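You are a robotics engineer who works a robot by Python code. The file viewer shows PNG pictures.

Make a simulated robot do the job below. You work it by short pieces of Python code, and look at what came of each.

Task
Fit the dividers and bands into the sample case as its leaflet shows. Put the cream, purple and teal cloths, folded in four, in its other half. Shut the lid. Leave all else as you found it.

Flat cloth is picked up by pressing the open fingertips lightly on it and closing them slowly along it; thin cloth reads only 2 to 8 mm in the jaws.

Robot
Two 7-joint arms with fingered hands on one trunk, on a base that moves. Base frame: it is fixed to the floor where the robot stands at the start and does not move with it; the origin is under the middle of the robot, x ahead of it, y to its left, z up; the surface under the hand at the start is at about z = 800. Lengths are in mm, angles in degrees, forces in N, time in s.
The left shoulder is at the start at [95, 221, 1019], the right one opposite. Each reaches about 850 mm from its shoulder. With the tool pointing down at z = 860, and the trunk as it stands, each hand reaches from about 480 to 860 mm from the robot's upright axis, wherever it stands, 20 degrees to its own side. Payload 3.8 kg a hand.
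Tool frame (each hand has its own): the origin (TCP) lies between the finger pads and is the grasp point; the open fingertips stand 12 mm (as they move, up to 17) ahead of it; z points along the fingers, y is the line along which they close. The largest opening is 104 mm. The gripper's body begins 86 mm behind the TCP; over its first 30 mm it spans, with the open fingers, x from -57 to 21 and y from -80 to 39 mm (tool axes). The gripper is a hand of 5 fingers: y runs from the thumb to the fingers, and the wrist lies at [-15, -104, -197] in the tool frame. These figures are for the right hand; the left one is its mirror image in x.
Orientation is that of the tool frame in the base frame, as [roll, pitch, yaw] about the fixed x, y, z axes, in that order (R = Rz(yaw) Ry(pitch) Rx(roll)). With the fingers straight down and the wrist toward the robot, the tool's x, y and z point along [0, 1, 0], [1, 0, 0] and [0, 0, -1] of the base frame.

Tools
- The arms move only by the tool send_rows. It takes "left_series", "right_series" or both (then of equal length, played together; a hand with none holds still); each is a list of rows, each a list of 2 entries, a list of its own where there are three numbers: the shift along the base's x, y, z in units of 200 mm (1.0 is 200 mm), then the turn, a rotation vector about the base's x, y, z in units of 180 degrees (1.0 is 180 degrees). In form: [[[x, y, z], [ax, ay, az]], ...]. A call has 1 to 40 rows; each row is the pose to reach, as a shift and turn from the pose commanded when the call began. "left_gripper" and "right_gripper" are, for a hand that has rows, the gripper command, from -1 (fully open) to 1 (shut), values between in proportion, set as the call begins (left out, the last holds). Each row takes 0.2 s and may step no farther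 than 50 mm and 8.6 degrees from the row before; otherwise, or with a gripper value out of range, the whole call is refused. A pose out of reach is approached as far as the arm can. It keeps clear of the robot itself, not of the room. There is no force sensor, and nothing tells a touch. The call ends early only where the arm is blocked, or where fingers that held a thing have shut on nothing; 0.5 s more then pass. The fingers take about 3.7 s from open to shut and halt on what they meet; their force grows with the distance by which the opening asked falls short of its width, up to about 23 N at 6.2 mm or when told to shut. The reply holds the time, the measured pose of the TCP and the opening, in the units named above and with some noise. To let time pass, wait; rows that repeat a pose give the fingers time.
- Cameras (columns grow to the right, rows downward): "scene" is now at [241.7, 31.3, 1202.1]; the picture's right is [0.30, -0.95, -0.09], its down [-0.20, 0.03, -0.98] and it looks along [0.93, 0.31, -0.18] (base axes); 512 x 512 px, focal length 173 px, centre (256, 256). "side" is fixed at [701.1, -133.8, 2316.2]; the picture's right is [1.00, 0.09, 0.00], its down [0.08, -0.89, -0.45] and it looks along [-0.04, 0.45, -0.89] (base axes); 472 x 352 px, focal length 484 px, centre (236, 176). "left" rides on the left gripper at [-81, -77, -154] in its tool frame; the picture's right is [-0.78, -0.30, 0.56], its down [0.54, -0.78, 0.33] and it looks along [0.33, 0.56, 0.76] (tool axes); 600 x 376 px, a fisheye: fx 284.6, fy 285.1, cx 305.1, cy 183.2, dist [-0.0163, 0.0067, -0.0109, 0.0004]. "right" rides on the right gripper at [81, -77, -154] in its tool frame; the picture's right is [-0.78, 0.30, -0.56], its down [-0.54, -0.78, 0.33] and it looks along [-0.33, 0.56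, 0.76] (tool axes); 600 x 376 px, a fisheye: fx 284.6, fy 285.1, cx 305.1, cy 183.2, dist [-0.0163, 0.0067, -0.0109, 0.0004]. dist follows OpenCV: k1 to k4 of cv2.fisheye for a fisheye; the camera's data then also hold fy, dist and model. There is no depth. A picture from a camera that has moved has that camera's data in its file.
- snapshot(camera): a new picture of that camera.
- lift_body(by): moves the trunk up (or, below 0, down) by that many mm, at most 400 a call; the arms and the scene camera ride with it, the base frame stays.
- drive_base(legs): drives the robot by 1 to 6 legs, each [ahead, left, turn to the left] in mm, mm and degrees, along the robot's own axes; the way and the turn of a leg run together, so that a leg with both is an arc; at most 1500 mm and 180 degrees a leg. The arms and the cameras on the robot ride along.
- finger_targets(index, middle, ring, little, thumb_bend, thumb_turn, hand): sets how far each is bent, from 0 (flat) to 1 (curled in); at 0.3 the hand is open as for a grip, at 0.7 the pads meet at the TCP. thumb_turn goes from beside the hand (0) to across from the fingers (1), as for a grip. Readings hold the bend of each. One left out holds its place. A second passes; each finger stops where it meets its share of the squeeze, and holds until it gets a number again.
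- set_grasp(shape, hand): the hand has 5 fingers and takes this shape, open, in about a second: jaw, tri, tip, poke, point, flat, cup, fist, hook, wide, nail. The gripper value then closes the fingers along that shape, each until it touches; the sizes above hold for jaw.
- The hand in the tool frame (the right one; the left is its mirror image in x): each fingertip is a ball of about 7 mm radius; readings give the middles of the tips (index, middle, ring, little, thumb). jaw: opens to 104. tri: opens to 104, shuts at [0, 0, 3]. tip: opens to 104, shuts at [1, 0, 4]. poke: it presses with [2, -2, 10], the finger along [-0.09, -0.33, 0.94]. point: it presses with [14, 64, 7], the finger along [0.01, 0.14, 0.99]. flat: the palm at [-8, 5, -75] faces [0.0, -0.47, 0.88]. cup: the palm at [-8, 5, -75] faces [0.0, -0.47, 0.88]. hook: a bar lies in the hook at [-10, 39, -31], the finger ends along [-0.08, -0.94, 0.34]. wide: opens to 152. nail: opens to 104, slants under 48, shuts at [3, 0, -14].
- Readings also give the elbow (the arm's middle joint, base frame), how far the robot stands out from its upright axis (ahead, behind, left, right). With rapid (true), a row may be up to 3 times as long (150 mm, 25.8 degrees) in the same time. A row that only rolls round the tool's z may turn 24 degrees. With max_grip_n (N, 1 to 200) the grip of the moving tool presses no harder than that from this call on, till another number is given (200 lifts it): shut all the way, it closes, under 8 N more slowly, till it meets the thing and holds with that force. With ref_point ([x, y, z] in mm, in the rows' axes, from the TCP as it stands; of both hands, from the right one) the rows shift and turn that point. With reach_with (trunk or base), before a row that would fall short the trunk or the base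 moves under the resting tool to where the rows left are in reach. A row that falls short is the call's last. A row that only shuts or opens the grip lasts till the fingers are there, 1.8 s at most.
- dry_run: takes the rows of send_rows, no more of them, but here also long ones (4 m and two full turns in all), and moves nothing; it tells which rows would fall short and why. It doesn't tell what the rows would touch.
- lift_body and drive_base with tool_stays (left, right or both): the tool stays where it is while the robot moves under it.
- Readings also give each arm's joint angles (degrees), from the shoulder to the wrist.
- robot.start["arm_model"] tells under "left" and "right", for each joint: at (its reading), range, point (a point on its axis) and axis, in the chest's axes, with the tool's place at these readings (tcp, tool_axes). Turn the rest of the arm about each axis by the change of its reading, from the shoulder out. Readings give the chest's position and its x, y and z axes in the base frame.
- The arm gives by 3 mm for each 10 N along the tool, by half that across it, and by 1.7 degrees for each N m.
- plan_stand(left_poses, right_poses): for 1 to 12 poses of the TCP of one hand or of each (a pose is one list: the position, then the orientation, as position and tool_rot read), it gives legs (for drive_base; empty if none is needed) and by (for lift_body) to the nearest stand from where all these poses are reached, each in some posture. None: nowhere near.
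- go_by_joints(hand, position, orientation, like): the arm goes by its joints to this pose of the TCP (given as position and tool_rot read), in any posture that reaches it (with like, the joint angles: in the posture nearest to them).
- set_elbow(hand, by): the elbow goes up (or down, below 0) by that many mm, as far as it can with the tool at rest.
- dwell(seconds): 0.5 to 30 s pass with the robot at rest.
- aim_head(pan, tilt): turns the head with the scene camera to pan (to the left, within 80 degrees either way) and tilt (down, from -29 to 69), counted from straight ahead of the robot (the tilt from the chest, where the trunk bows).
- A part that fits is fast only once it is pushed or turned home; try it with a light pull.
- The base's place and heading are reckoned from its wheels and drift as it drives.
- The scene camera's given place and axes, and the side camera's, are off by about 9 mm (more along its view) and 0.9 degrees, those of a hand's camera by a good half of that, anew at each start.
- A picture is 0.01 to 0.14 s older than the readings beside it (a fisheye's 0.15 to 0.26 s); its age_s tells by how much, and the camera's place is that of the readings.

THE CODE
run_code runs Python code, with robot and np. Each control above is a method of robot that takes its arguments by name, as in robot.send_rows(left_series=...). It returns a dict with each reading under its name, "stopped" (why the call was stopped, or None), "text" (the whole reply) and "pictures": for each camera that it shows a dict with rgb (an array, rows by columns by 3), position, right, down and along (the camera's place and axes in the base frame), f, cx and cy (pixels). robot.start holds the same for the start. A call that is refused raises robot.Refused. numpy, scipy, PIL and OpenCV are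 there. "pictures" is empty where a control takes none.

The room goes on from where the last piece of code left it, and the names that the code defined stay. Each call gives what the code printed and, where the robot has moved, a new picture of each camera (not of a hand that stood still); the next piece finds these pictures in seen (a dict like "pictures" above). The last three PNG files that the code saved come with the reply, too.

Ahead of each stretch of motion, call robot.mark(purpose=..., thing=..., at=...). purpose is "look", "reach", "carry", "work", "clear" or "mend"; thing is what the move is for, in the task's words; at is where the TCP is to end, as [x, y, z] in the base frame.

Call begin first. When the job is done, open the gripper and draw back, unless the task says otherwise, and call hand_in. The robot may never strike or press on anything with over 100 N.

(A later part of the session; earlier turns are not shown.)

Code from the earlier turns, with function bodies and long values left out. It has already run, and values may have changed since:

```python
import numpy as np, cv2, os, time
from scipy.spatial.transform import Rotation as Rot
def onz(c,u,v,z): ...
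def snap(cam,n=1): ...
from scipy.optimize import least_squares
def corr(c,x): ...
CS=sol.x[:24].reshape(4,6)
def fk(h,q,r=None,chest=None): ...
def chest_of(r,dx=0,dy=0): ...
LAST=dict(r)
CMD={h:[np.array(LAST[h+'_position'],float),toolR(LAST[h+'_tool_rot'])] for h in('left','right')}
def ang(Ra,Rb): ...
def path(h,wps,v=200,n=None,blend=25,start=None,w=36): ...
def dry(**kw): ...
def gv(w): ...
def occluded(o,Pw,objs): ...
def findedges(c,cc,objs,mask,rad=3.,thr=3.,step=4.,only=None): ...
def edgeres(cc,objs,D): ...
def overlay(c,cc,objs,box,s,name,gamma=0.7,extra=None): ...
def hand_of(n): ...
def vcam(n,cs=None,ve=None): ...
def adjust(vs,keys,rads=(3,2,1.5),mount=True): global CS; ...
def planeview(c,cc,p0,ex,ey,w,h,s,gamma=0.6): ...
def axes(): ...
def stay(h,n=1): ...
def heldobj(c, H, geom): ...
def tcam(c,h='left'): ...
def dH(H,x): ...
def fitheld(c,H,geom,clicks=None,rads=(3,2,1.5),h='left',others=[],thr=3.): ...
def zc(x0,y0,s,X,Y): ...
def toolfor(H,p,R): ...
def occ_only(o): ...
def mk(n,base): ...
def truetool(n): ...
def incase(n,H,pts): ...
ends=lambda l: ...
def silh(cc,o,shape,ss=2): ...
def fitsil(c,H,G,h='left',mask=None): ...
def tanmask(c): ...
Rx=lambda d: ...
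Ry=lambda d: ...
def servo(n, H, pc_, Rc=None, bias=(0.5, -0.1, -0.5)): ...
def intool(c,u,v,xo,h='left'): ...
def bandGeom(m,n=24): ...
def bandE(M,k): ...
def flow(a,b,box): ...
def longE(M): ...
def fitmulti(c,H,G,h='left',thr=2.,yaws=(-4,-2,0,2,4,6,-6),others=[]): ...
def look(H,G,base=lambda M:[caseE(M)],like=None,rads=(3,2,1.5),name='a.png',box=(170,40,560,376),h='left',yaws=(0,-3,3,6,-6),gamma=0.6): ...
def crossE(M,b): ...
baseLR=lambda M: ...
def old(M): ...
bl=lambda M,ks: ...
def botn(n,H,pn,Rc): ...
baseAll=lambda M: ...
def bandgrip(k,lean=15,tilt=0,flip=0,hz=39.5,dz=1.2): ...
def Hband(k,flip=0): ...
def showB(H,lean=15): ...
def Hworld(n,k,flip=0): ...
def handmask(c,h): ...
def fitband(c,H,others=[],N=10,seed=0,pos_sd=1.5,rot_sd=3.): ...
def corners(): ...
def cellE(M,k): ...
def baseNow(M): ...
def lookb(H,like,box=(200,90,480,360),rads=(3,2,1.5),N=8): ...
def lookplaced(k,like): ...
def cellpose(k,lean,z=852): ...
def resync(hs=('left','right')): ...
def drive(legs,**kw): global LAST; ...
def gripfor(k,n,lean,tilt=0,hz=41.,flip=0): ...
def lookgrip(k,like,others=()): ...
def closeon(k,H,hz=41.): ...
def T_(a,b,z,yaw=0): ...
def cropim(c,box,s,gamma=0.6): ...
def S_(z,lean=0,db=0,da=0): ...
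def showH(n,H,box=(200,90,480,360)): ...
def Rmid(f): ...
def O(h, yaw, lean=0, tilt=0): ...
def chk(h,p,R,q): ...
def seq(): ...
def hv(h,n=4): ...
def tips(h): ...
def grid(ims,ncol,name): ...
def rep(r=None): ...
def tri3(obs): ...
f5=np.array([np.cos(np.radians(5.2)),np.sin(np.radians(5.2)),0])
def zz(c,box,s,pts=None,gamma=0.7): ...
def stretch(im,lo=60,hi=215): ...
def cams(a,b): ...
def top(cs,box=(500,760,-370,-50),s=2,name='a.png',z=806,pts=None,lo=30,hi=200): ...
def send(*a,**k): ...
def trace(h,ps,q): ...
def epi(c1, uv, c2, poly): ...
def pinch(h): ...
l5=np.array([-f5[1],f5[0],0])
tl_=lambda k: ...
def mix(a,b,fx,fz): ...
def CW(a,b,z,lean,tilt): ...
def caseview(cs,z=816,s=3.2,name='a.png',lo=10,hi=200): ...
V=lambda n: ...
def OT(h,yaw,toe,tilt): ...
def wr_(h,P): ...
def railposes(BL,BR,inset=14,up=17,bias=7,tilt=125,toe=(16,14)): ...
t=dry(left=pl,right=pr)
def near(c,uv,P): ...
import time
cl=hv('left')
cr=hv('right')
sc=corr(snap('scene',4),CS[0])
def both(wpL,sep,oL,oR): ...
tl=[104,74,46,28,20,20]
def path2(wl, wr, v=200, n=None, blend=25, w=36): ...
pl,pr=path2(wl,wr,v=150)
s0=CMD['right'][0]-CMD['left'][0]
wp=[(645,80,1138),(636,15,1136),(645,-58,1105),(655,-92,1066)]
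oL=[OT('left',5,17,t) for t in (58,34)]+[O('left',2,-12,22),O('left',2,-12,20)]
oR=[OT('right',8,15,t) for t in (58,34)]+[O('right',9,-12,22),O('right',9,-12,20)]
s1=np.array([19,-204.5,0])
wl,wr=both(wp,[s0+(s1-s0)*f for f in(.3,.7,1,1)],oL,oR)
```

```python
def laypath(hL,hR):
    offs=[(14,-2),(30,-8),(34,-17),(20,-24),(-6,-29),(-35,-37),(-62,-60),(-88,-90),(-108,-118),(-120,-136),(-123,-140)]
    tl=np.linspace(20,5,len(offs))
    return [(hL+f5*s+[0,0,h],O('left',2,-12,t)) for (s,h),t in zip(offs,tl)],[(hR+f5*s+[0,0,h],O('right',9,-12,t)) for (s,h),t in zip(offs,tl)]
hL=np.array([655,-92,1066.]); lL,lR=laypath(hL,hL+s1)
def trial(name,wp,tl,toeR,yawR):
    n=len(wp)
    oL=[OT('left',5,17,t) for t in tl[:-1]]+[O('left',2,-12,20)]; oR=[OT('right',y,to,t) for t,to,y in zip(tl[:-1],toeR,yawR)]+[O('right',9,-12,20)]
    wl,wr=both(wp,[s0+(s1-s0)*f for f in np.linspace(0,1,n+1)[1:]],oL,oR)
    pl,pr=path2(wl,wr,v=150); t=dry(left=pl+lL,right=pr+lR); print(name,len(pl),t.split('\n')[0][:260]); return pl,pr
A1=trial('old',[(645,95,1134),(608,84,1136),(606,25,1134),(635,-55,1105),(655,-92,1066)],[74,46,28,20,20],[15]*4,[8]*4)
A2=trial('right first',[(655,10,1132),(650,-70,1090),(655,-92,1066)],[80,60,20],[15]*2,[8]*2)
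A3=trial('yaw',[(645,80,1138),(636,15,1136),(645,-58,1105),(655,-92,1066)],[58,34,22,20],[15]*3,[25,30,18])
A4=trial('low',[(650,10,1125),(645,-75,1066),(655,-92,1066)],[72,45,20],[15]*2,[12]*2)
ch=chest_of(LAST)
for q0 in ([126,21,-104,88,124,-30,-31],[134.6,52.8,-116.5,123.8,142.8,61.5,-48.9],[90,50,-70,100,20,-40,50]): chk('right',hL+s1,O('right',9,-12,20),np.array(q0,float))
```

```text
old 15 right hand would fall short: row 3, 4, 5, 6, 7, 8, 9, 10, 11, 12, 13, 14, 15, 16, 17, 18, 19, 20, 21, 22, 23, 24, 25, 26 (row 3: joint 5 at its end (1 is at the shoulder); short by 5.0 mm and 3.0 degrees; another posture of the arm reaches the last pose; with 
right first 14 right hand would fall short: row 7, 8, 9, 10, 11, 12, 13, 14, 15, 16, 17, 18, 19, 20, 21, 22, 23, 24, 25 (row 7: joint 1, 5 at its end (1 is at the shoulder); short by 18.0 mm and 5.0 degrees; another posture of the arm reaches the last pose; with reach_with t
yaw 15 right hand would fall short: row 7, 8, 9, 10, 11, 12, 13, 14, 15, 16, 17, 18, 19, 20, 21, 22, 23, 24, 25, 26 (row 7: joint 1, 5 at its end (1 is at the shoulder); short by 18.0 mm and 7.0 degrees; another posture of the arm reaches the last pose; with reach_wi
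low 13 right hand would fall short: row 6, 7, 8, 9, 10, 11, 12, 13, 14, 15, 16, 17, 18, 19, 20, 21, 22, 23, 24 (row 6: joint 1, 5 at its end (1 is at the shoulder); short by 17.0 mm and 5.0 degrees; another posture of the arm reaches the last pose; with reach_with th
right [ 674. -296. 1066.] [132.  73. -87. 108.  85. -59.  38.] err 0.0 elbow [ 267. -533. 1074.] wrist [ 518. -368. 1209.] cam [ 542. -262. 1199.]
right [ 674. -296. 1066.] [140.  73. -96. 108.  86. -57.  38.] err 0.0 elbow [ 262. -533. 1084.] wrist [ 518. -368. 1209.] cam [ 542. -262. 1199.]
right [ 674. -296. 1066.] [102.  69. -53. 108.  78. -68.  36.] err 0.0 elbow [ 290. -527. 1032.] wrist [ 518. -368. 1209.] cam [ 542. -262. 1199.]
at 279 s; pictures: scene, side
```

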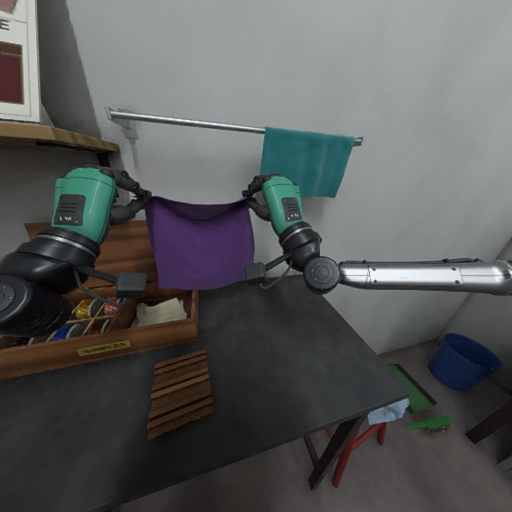

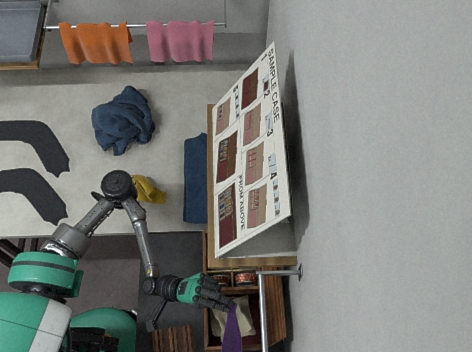

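```python
def solve_w(h,p,qw,ez,q0):
    def f(x):
        a,b,pts,_=fk(h,np.r_[x,qw],chest=ch); return np.r_[a-p,(pts[3][2]-ez)*0.3,0.01*(x-q0[:4])]
    s=least_squares(f,q0[:4]); q=np.r_[s.x,qw]; return q,fk(h,q,chest=ch)[1]
def ylt(h,R):
    s=least_squares(lambda x:Rot.from_matrix(O(h,*x)@R.T).as_rotvec(),[10,0,40]); return s.x
def crosspath(wp,sep,qe,ezs,fr):
    q0=np.array(LAST['right_joint angles'],float); q=q0.copy(); out=[]
    for p,s,ez,f in zip(wp,sep,ezs,fr):
        q,R_=solve_w('right',np.array(p)+s,q0[4:]+(qe[4:]-q0[4:])*np.array(f),ez,q); out.append(R_); print(np.round(np.array(p)+s),q.round(),ylt('right',R_).round())
    return out
qe=np.array([140,73,-96,108,86,-57,38.])
wp=[(655,72,1137),(650,40,1136),(648,5,1130),(648,-30,1115),(650,-62,1092),(655,-92,1066)]
sep=[s0+(s1-s0)*f for f in np.linspace(0,1,7)[1:]]
oR=crosspath(wp,sep,qe,np.linspace(1100,1084,6),[(.25,.2,.15),(.45,.38,.3),(.55,.55,.45),(.7,.72,.62),(.85,.87,.8),(1,1,1)]); oR[-1]=O('right',9,-12,20)
oL=[OT('left',5,17,t) for t in (70,58,46,36)]+[O('left',2,-12,26),O('left',2,-12,20)]
wl,wr=both(wp,sep,oL,oR); pl,pr=path2(wl,wr,v=150,blend=12); t=dry(left=pl+lL,right=pr+lR); print(len(pl),t.split('\n')[0][:260])
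for a,b in zip(pl,pr): print(a[0].round(),round(np.linalg.norm(a[0]-b[0]),1),round(cams(a,b)),ylt('right',b[1]).round(),wr_('right',b).round())
```

```text
[ 679. -132. 1134.] [ 142.   64. -121.  122.  129.   38.  -36.] [33.  7. 80.]
[ 673. -164. 1134.] [ 152.   71. -125.  120.  117.   16.  -23.] [39. 11. 70.]
[ 670. -199. 1128.] [ 159.   74. -125.  117.  112.   -4.  -10.] [40.  6. 57.]
[ 669. -234. 1114.] [ 157.   76. -117.  114.  103.  -24.    5.] [35.  1. 44.]
[ 670. -266. 1091.] [ 149.   75. -106.  111.   95.  -42.   21.] [25. -5. 32.]
[ 674. -296. 1066.] [140.  73. -96. 108.  86. -57.  38.] [  9. -12.  20.]
15 every row is in reach
[ 662.   93. 1136.] 205.0 151 [25.  0. 85.] [ 506. -210. 1046.]
[ 659.   84. 1136.] 205.0 167 [28.  3. 83.] [ 509. -235. 1054.]
[ 655.   73. 1137.] 205.0 188 [33.  6. 80.] [ 513. -264. 1067.]
[ 652.   56. 1136.] 205.1 203 [36.  9. 75.] [ 512. -294. 1088.]
[ 650.   37. 1135.] 205.1 212 [39. 10. 69.] [ 512. -320. 1111.]
[ 649.   18. 1132.] 205.1 211 [39.  8. 62.] [ 508. -338. 1133.]
[ 648.    0. 1128.] 205.2 207 [39.  6. 56.] [ 506. -353. 1153.]
[ 648.  -16. 1121.] 205.2 198 [37.  3. 50.] [ 504. -361. 1169.]
[ 648.  -31. 1114.] 205.2 186 [35.  1. 44.] [ 504. -368. 1184.]
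[ 649.  -44. 1105.] 205.3 167 [31. -2. 39.] [ 504. -369. 1192.]
[ 650.  -57. 1096.] 205.3 148 [27. -5. 34.] [ 506. -371. 1200.]
[ 651.  -69. 1086.] 205.3 133 [22. -7. 29.] [ 508. -370. 1204.]
[ 653.  -79. 1077.] 205.3 122 [ 16. -10.  25.] [ 512. -369. 1207.]
[ 654.  -88. 1070.] 205.4 115 [ 11. -11.  22.] [ 516. -368. 1208.]
[ 655.  -92. 1066.] 205.4 112 [  9. -12.  20.] [ 518. -368. 1209.]
at 279 s; pictures: scene, side
```

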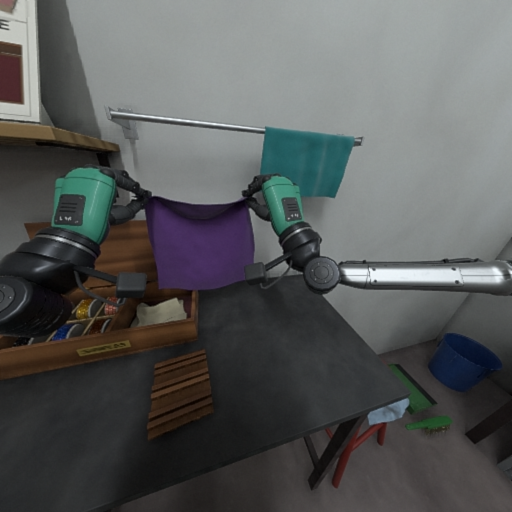

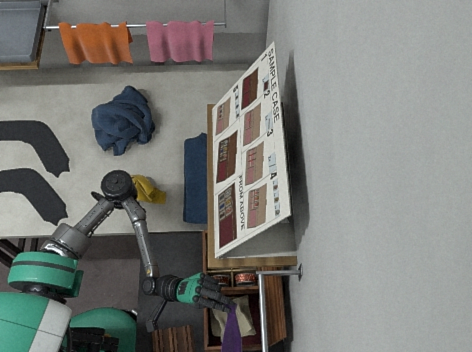

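```python
send(left=pl,right=pr); rep()
time.sleep(1.0)
cl=hv('left'); cr=hv('right'); sc=corr(snap('scene',4),CS[0])
grid([cl['rgb'],cr['rgb'],zz(sc,(200,170,420,370),3)],2,'a.png')
```

```text
t 282.6 stopped None
left [ 654.5  -92.3 1065.7] err [-0.5 -0.3 -0.3] [-0.2  0.1  0.1] grip 0.0 tri q [120.8, 20.3, -73.1, 101.7, 51.3, -91.9, 84.2] elbow [439.0, 254.9, 1100.0]
right [ 673.4 -296.3 1065.8] err [-0.6  0.2 -0.2] [-0.  -0.  -0.1] grip 0.0 tri q [151.4, 72.2, -108.9, 108.5, 88.7, -54.0, 38.6] elbow [254.0, -532.1, 1098.0]
left 0.0 [[-8.0, -1.0, 2.8], [10.3, 1.0, 5.5], [2.0, -9.3, 4.3]] [0.71, 0.71, 1.0, 1.0, 0.7, 1.0] z [1064.5 1058.8 1058.2]
right 0.0 [[7.5, 2.5, 3.7], [-6.8, 3.2, 5.9], [-0.1, -10.4, 5.4]] [0.69, 0.7, 1.0, 1.0, 0.7, 1.0] z [1064.8 1060.  1057.3]
at 283 s; pictures: scene, right, left, side, a.png
```

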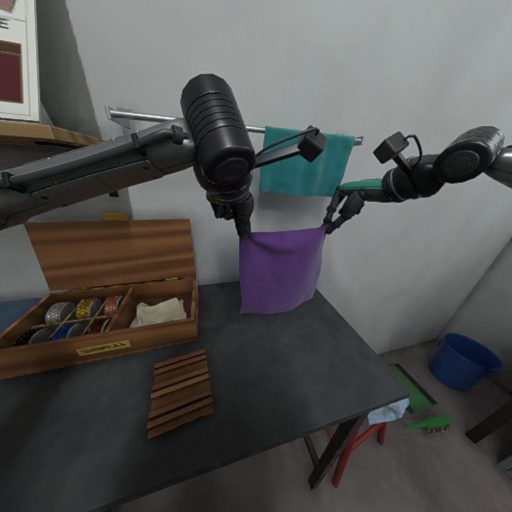

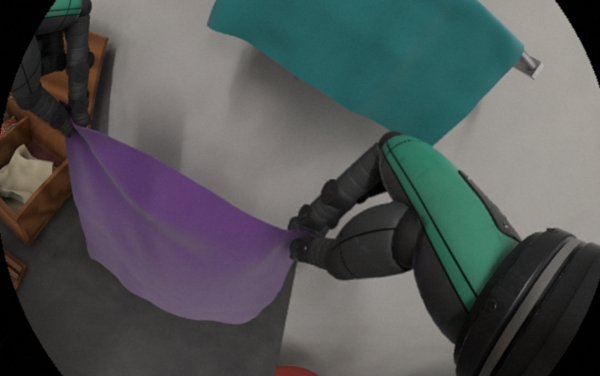

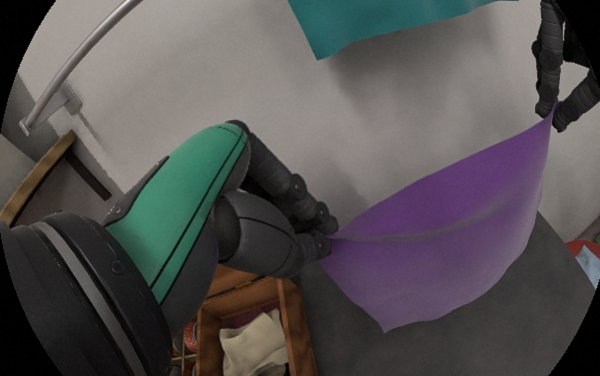

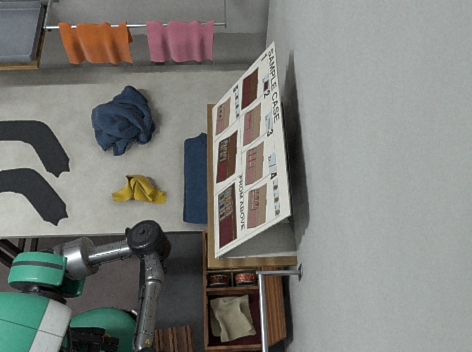

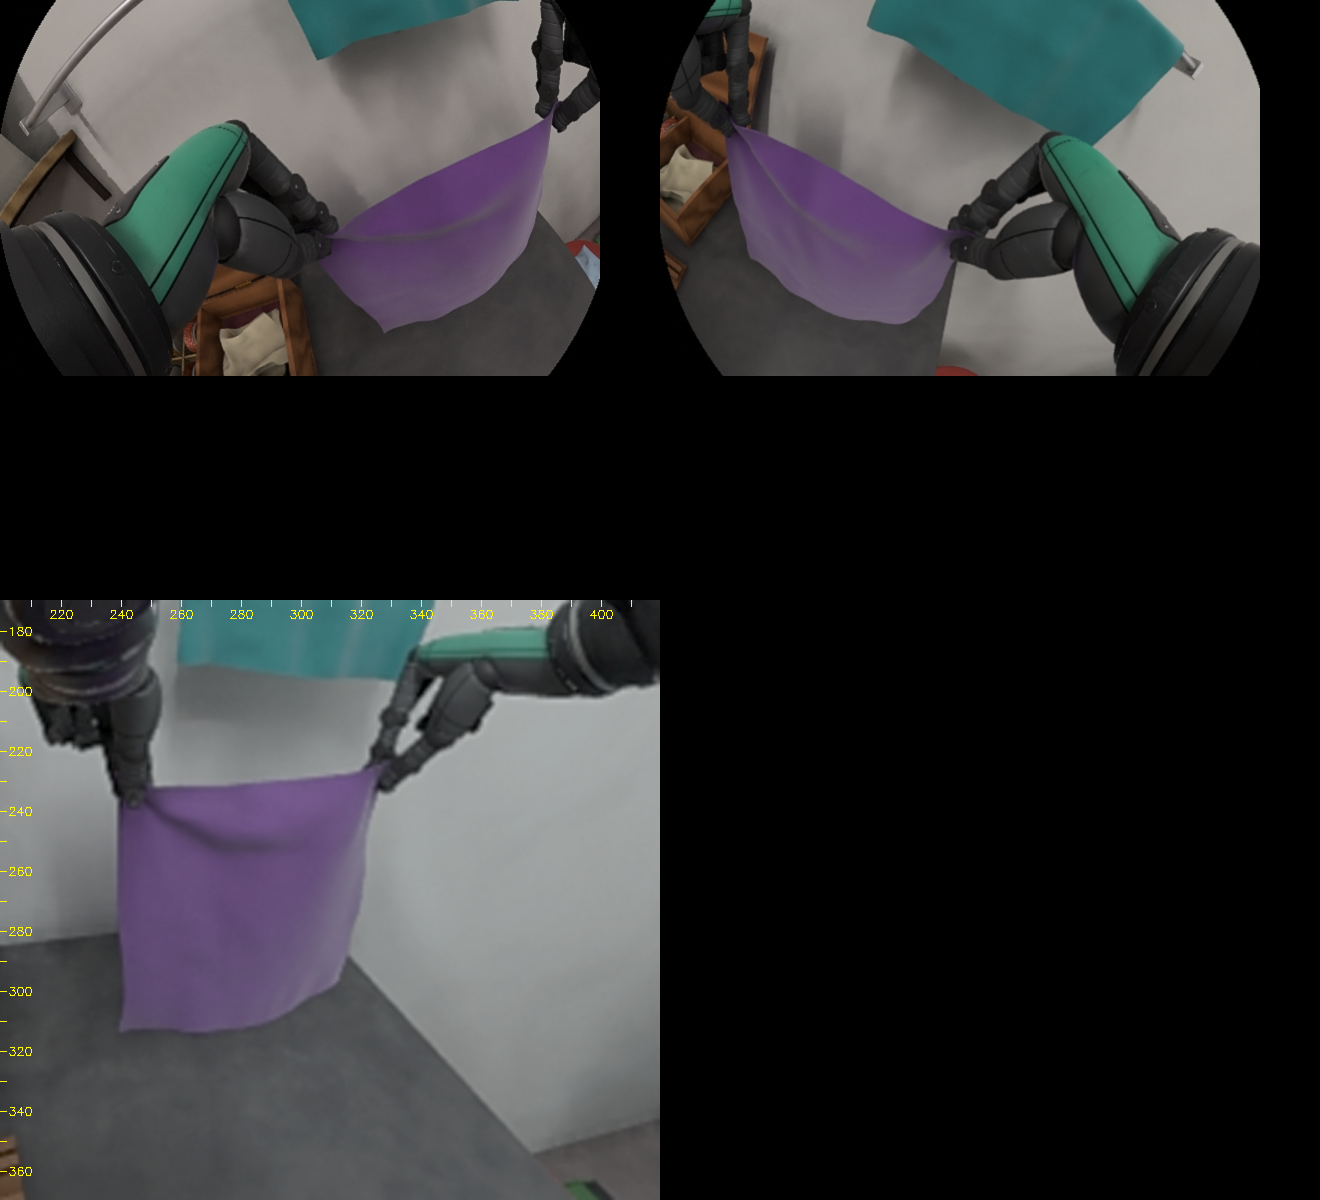

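```python
cl=hv('left'); cr=hv('right'); sc=corr(snap('scene',6),CS[0]); CLb,CRb,SCb=cl,cr,sc
grid([zz(cl,(360,190,570,345),3),zz(cr,(60,215,310,335),2.6),zz(sc,(225,270,335,325),5.5),zz(cl,(290,20,350,75),6),zz(cr,(190,0,250,50),6),zz(cr,(410,110,470,160),6)],2,'a.png')
```

```text
at 283 s; pictures: a.png
```

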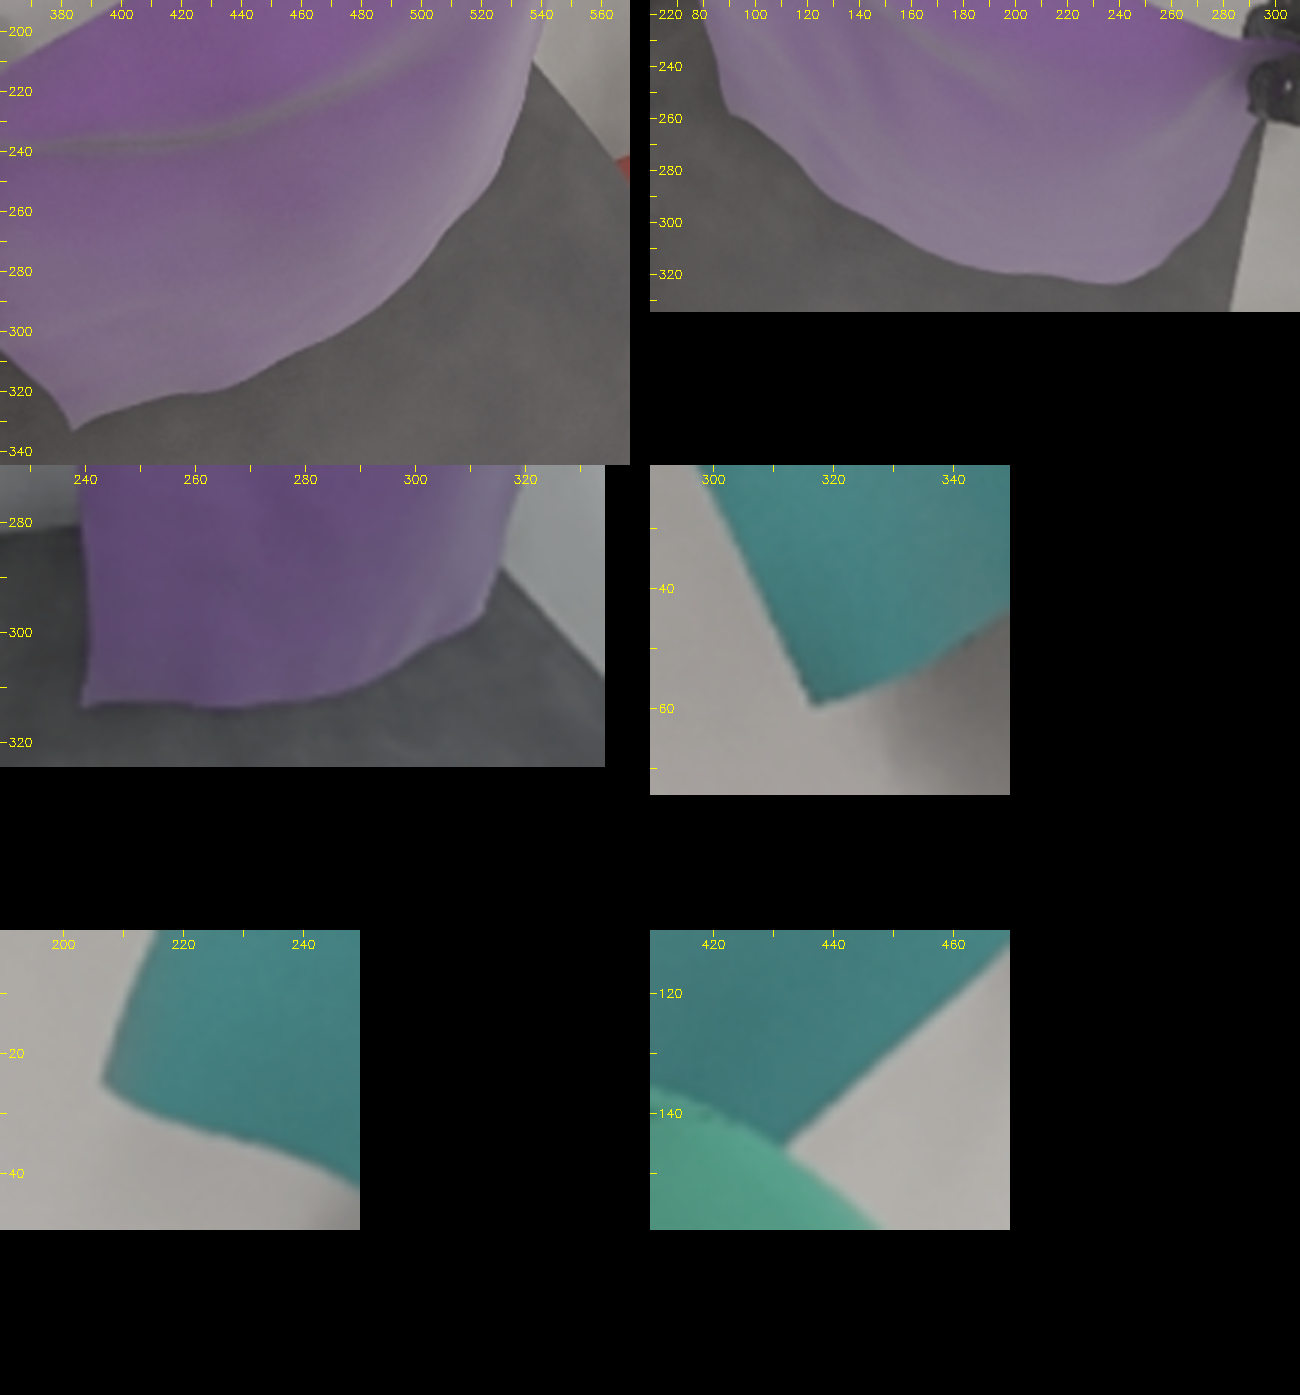

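```python
print('BL',tri3([(cl,384,333),(cr,90,258),(sc,239.3,313.7)]))
print('BR',tri3([(cl,527,243),(sc,312.5,296.5)]),tri3([(cr,276,296),(sc,312.5,296.5)]))
print('teal BL',tri3([(cl,316.5,60),(cr,206.3,24.7),(sc,258.7,191.3)]))
print(pinch('left'),pinch('right'))
for uv in [(265,313.6),(288,310.5),(303,302)]:
    print(uv,[onz(sc,*uv,z).round() for z in (825,835)])
```

```text
BL (array([653.7, -82.8, 824.5]), [0.5, 0.3, 0.2])
BR (array([ 693.2, -312.8,  833.9]), [0.3, 0.2]) (array([ 796.9, -366.1,  751.4]), [5.8, 2.9])
teal BL (array([ 762.3, -136.6, 1131.9]), [4.1, 0.8, 1.2])
[ 653.1  -88.2 1055.8] [ 673.2 -297.8 1055.9]
(265, 313.6) [array([ 646., -153.,  825.]), array([ 636., -151.,  835.])]
(288, 310.5) [array([ 651., -221.,  825.]), array([ 642., -217.,  835.])]
(303, 302) [array([ 681., -278.,  825.]), array([ 671., -272.,  835.])]
at 283 s; pictures: none, as the robot has not moved
```

```python
hL=CMD['left'][0].copy(); hR=CMD['right'][0].copy()
lL,lR=laypath(hL,hR+[0,-2,-4])
pl,pr=path2(lL,lR,v=110,blend=6); t=dry(left=pl,right=pr); print(len(pl),t[:100]); assert t.startswith('every')
robot.mark(purpose='work',thing='purple cloth',at=[float(x) for x in lL[-1][0]])
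send(left=pl,right=pr)
time.sleep(0.4)
cl=hv('left'); cr=hv('right'); sc=corr(snap('scene',4),CS[0])
top((cl,cr,sc),box=(480,740,-360,-40))
```

```text
14 every row is in reach
left fingertips at the last pose, as now bent (base frame): [[531.0, -112.0, 9
t 285.8 stopped None
left [ 532.6 -103.4  926.1] err [ 0.1 -0.3  0.1] [0.1 0.  0.1] grip 0.0 tri q [109.2, 22.8, -77.0, 123.3, 55.5, -98.1, 100.8] elbow [445.1, 265.8, 1043.0]
right [ 551.6 -309.2  922. ] err [0.1 0.4 0. ] [ 0.  -0.3  0. ] grip 0.0 tri q [143.7, 95.0, -110.6, 131.8, 86.0, -62.0, 35.5] elbow [172.3, -555.1, 1018.1]
at 286 s; pictures: scene, right, left, side, a.png
```

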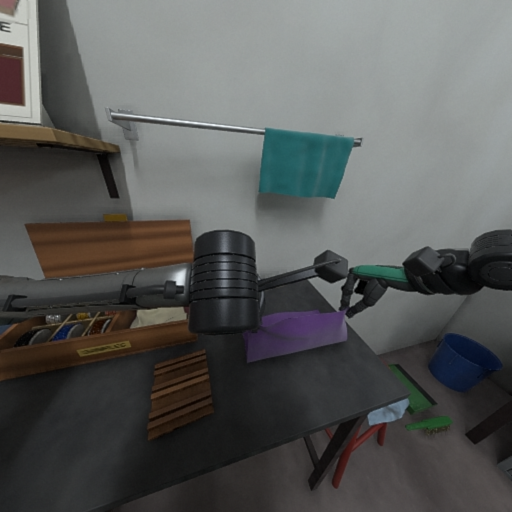

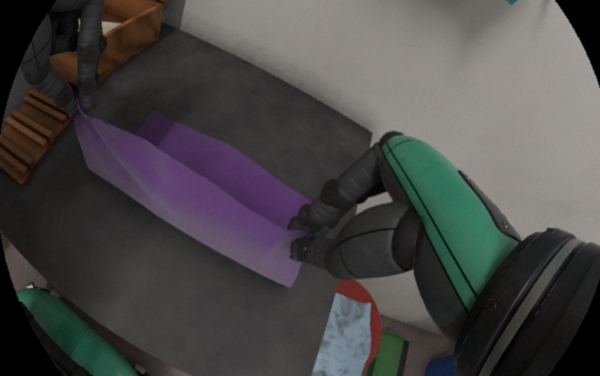

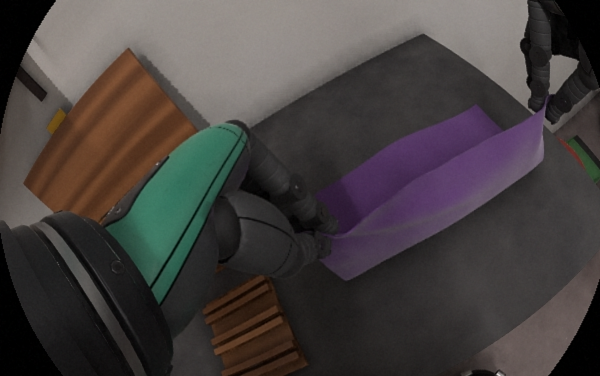

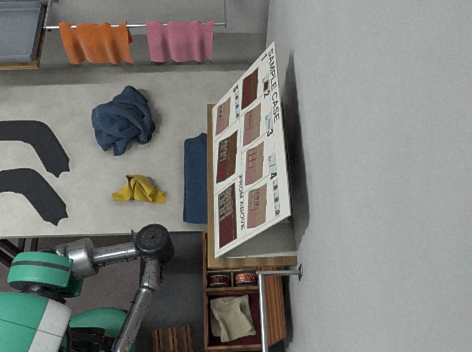

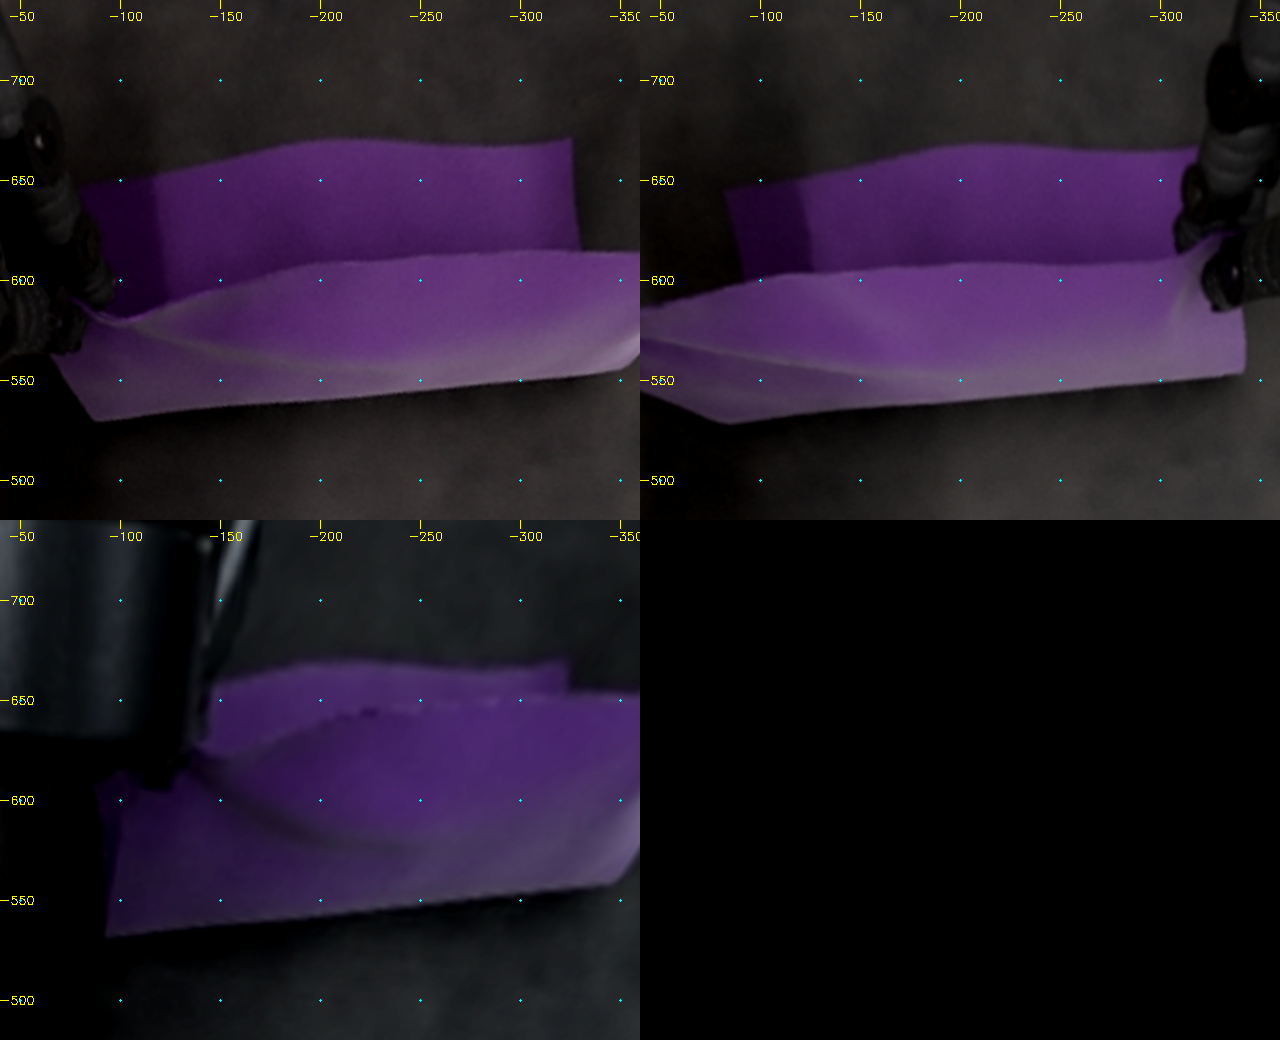

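```python
def foldpath(eL,eR):
    a=CMD['left'][0].copy(); b=CMD['right'][0].copy()
    fr=[(.1,.05),(.3,.2),(.52,.42),(.72,.64),(.88,.84),(.97,.96),(1,1)]; tl=np.linspace(5,-22,len(fr)+1)[1:]
    return [(mix(a,eL,*f),O('left',2,-12,t)) for f,t in zip(fr,tl)],[(mix(b,eR,*f),O('right',9,-12,t)) for f,t in zip(fr,tl)]
eL=np.array([639.5,-101.5,827]); eR=np.array([660.2,-305.7,823])
wl,wr=foldpath(eL,eR); pl,pr=path2(wl,wr,v=110,blend=6); t=dry(left=pl,right=pr); print(len(pl),t); assert t.startswith('every')
robot.mark(purpose='work',thing='purple cloth',at=[float(x) for x in eL])
send(left=pl,right=pr)
time.sleep(0.4)
cl=hv('left'); cr=hv('right'); sc=corr(snap('scene',4),CS[0])
top((cl,cr,sc),box=(480,740,-360,-40),z=812)
```

```text
10 every row is in reach
left fingertips at the last pose, as now bent (base frame): [[637.0, -110.0, 826.0], [638.0, -93.0, 820.0], [657.0, -64.0, 883.0], [659.0, -51.0, 885.0], [629.0, -100.0, 826.0]]
right fingertips at the last pose, as now bent (base frame): [[659.0, -297.0, 820.0], [661.0, -311.0, 815.0], [686.0, -340.0, 879.0], [689.0, -351.0, 881.0], [649.0, -307.0, 822.0]]
t 288.8 stopped None
left [ 638.6 -102.   827. ] err [-0.9 -0.5  0. ] [ 0.1 -0.1 -0.3] grip 0.0 tri q [98.8, 17.4, -76.7, 84.3, 71.5, -83.1, 68.4] elbow [451.0, 240.0, 990.1]
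right [ 659.5 -305.5  822.5] err [-0.7  0.2 -0.5] [ 0.  -0.2 -0. ] grip 0.0 tri q [128.9, 55.9, -118.1, 86.6, 110.0, -63.2, 17.0] elbow [342.1, -489.0, 1080.0]
at 289 s; pictures: scene, right, left, side, a.png
```

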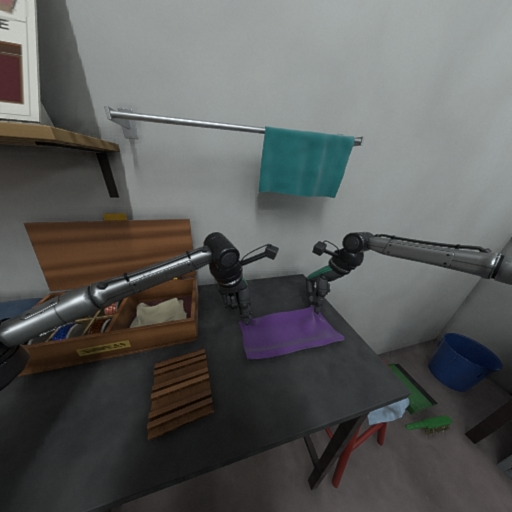

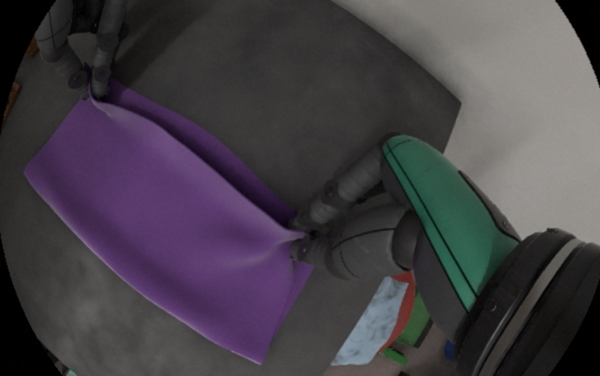

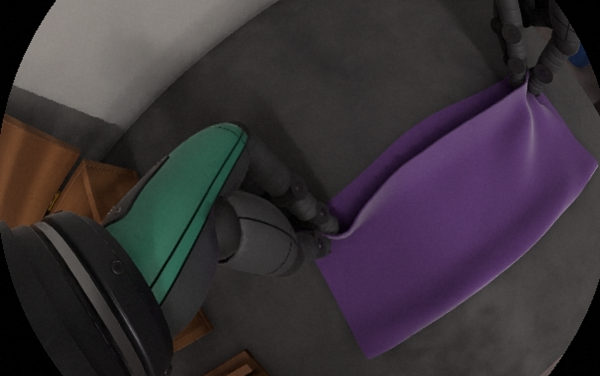

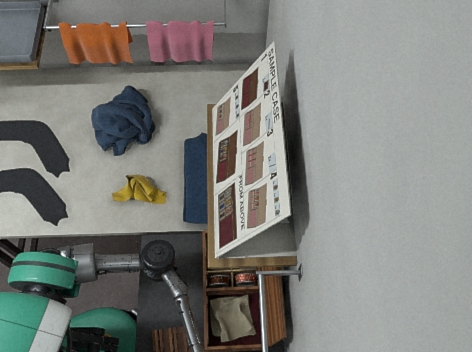

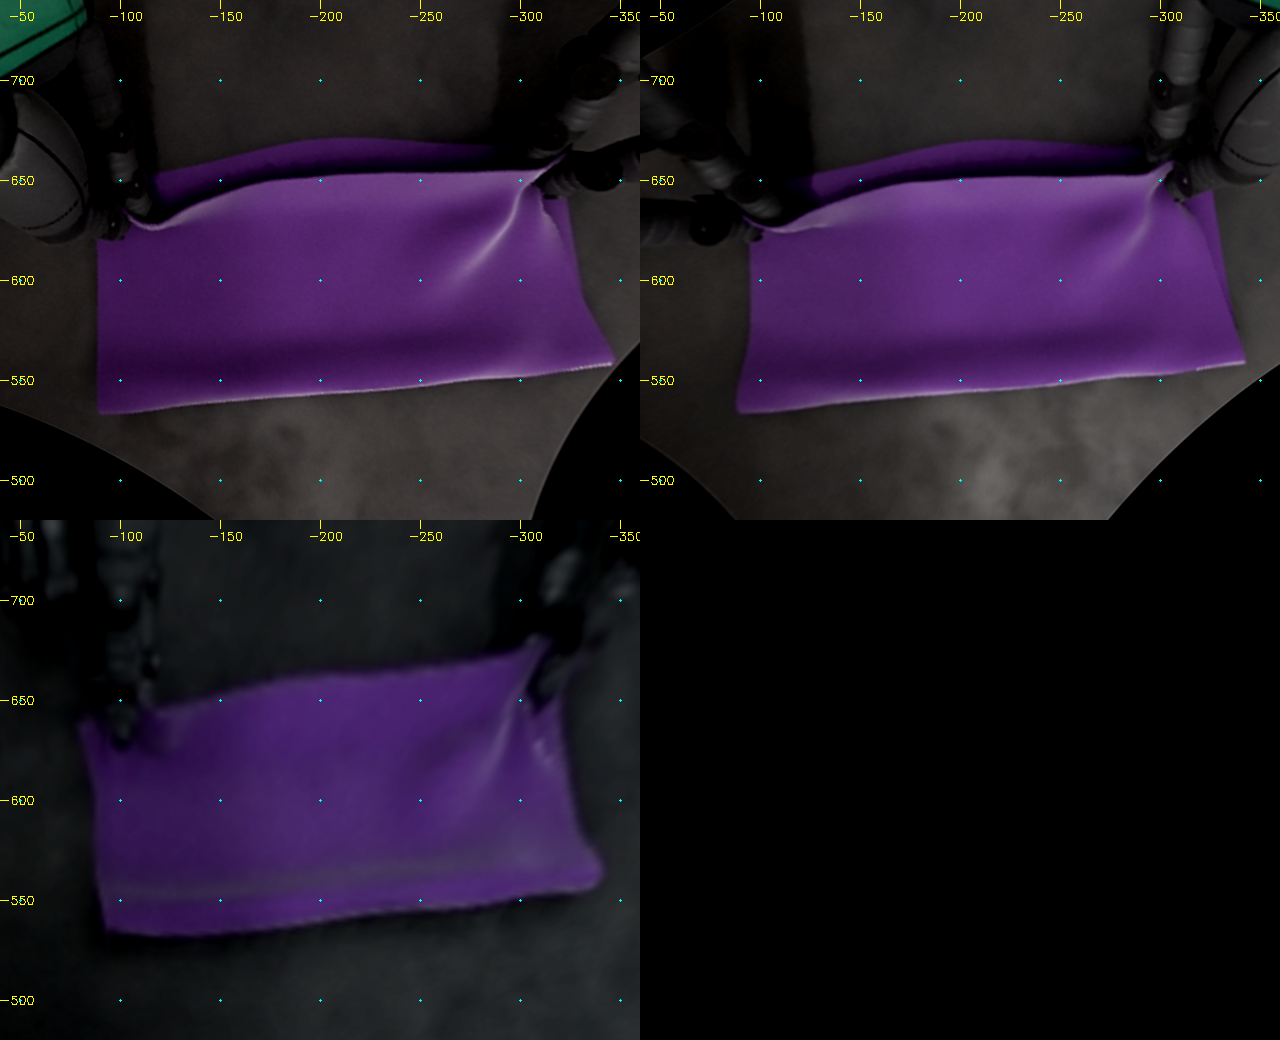

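```python
a=CMD['left']; b=CMD['right']
offs=[(2,0),(5,0),(7,0),(9,1),(11,3),(14,10),(17,24),(18,42)]
pl=[(a[0]+f5*s+[0,0,h],a[1]) for s,h in offs]; pr=[(b[0]+f5*s+l5*(-2*min(1,s/7))+[0,0,h],b[1]) for s,h in offs]
robot.mark(purpose='clear',thing='purple cloth',at=[float(x) for x in pl[-1][0]])
send(left=pl,right=pr,lg=gv(32),rg=gv(32)); rep()
time.sleep(0.4)
cl=hv('left'); cr=hv('right'); sc=corr(snap('scene',4),CS[0])
top((cl,cr,sc),box=(480,740,-360,-40),z=810)
```

```text
t 291.0 stopped None
left [ 656.8 -100.5  868.7] err [-0.6 -0.6 -0.3] [ 0.1 -0.2 -0.2] grip 30.4 tri q [103.6, 15.3, -75.2, 78.5, 75.2, -85.6, 64.9] elbow [455.1, 229.1, 1013.1]
right [ 678.5 -306.   864.8] err [ 0.2  0.1 -0.2] [ 0.  -0.3 -0.1] grip 30.8 tri q [131.6, 52.1, -116.7, 80.1, 113.6, -68.1, 14.8] elbow [353.0, -476.0, 1094.9]
left 30.4 [[-9.2, 23.0, 3.9], [9.0, 23.0, 3.7], [0.5, -24.1, 3.0]] [0.57, 0.58, 0.95, 0.96, 0.59, 1.0] z [858.7 855.1 874.6]
right 30.8 [[9.7, 23.1, 4.5], [-9.2, 21.9, 3.9], [0.6, -23.8, 3.0]] [0.57, 0.57, 0.95, 0.96, 0.58, 1.0] z [854.4 851.4 870.8]
at 291 s; pictures: scene, right, left, side, a.png
```

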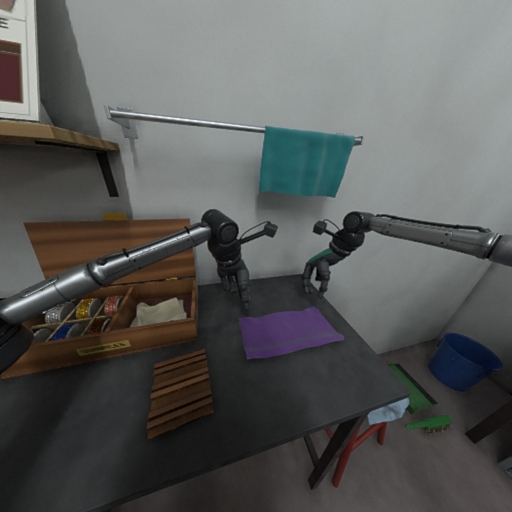

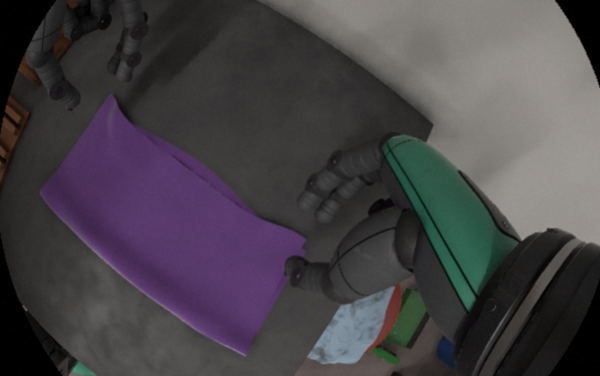

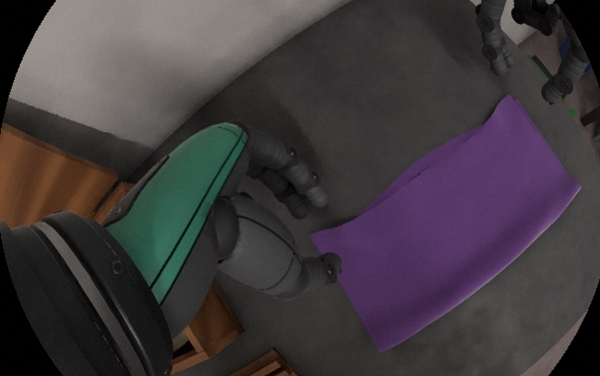

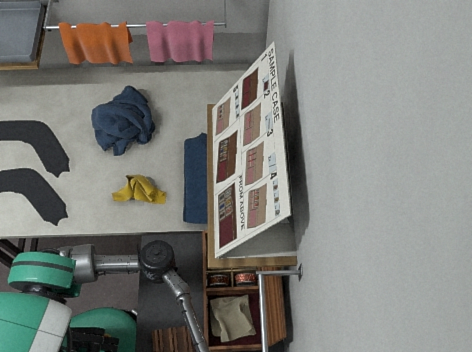

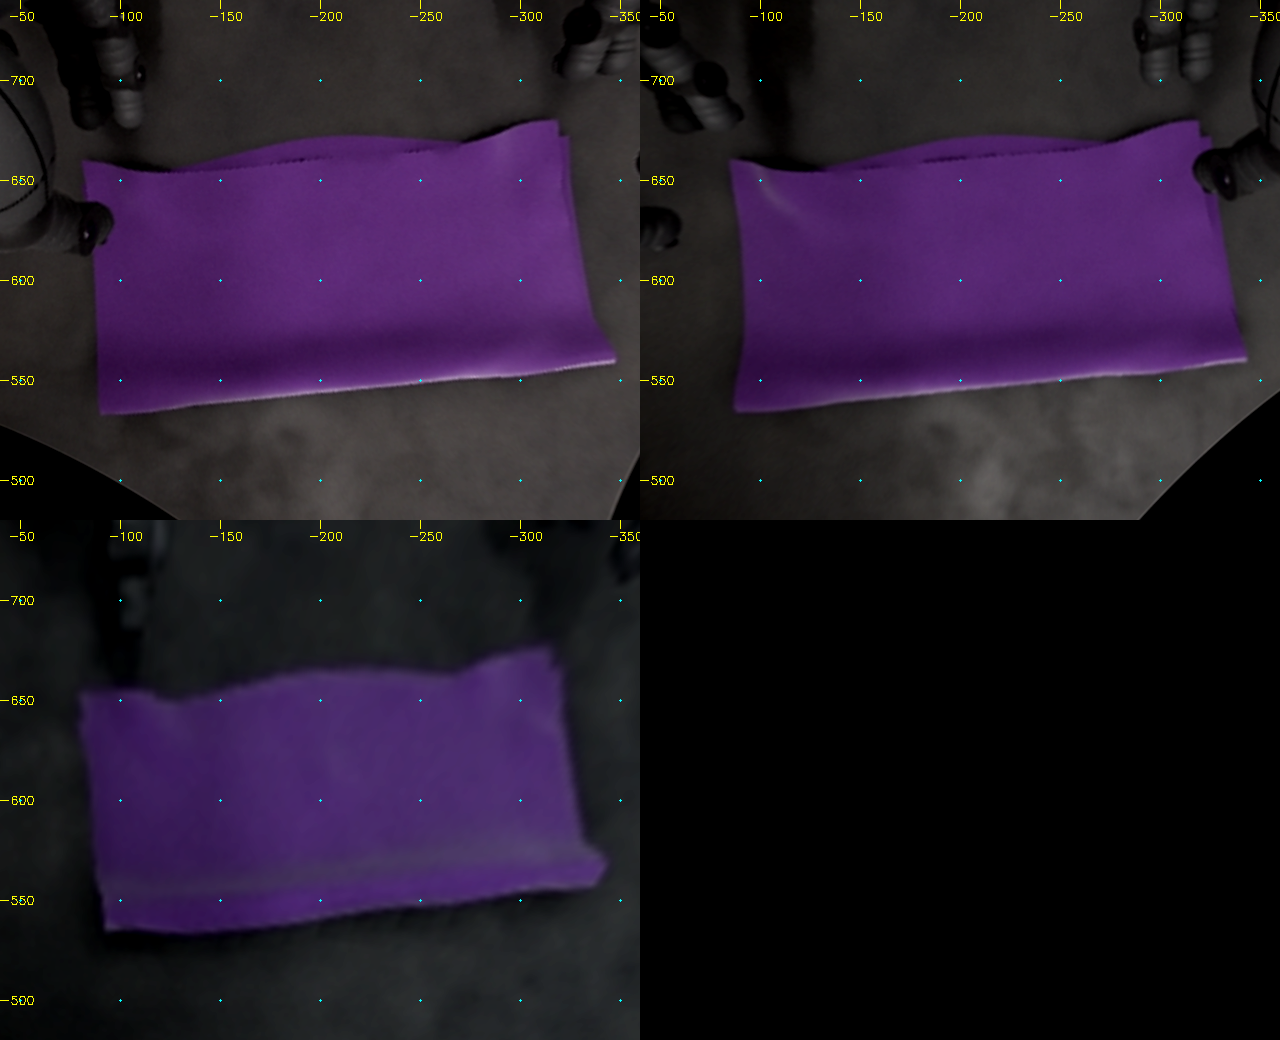

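```python
cx_,cy_=603.5,-209.5; Rg=O('right',95.8,1,1.7)
wl=[(np.array([625,-70,930.]),O('left',-5,-8,-14)),(np.array([560,70,965.]),O('left',-30,-3,-4)),(np.array([545,250,950.]),O('left',-55,0,0))]
wr=[(np.array([660,-280,885.]),O('right',30,-8,-14)),(np.array([610,-216,872.]),O('right',88,1,1.7)),(np.array([cx_,cy_,845]),Rg),(np.array([cx_,cy_,820]),Rg)]
pr=path('right',wr,n=17,blend=12); pl=path('left',wl,n=15); pr+=[(np.array([cx_,cy_,z]),Rg) for z in(815.5,812.5,811.5)]; pl+=[pl[-1]]*5
t=dry(left=pl,right=pr); print(t[:200],min(cams(a,b) for a,b in zip(pl,pr))); assert t.startswith('every')
robot.mark(purpose='reach',thing='purple cloth',at=[cx_,cy_,811.5])
send(left=pl,right=pr,rg=gv(40)); rep()
time.sleep(0.3)
cl=hv('left'); cr=hv('right'); sc=corr(snap('scene',4),CS[0])
top((cr,sc),box=(480,740,-360,-40),z=810,pts=tips('right')[[0,1,4]])
```

```text
every row is in reach
left fingertips at the last pose, as now bent (base frame): [[550.0, 226.0, 946.0], [565.0, 236.0, 946.0], [561.0, 270.0, 1006.0], [570.0, 278.0, 1012.0], [531.0, 269.0, 947.0]]
 123.56809342841483
t 295.1 stopped None
left [543.9 249.9 950.2] err [-1.1 -0.1  0.2] [-0.2 -0.1  0.3] grip 30.4 tri q [90.2, 85.5, -51.6, 113.9, 113.3, -76.3, -24.3] elbow [214.9, 469.1, 1029.7]
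right [ 603.5 -208.8  813.7] err [0.  0.7 2.2] [-0.1 -0.2  0.1] grip 37.9 tri q [114.7, 56.6, -102.7, 94.6, 129.2, -64.9, -69.1] elbow [347.8, -490.2, 1043.9]
left 30.4 [[-9.2, 23.0, 3.9], [9.0, 23.0, 3.7], [0.5, -24.1, 3.0]] [0.57, 0.58, 0.95, 0.96, 0.59, 1.0] z [946.4 946.6 947.1]
right 37.9 [[9.3, 26.8, 4.1], [-9.2, 27.0, 4.3], [-0.3, -27.8, 3.0]] [0.54, 0.54, 0.95, 0.96, 0.56, 1.0] z [810.2 810.3 809.9]
at 295 s; pictures: scene, right, left, side, a.png
```

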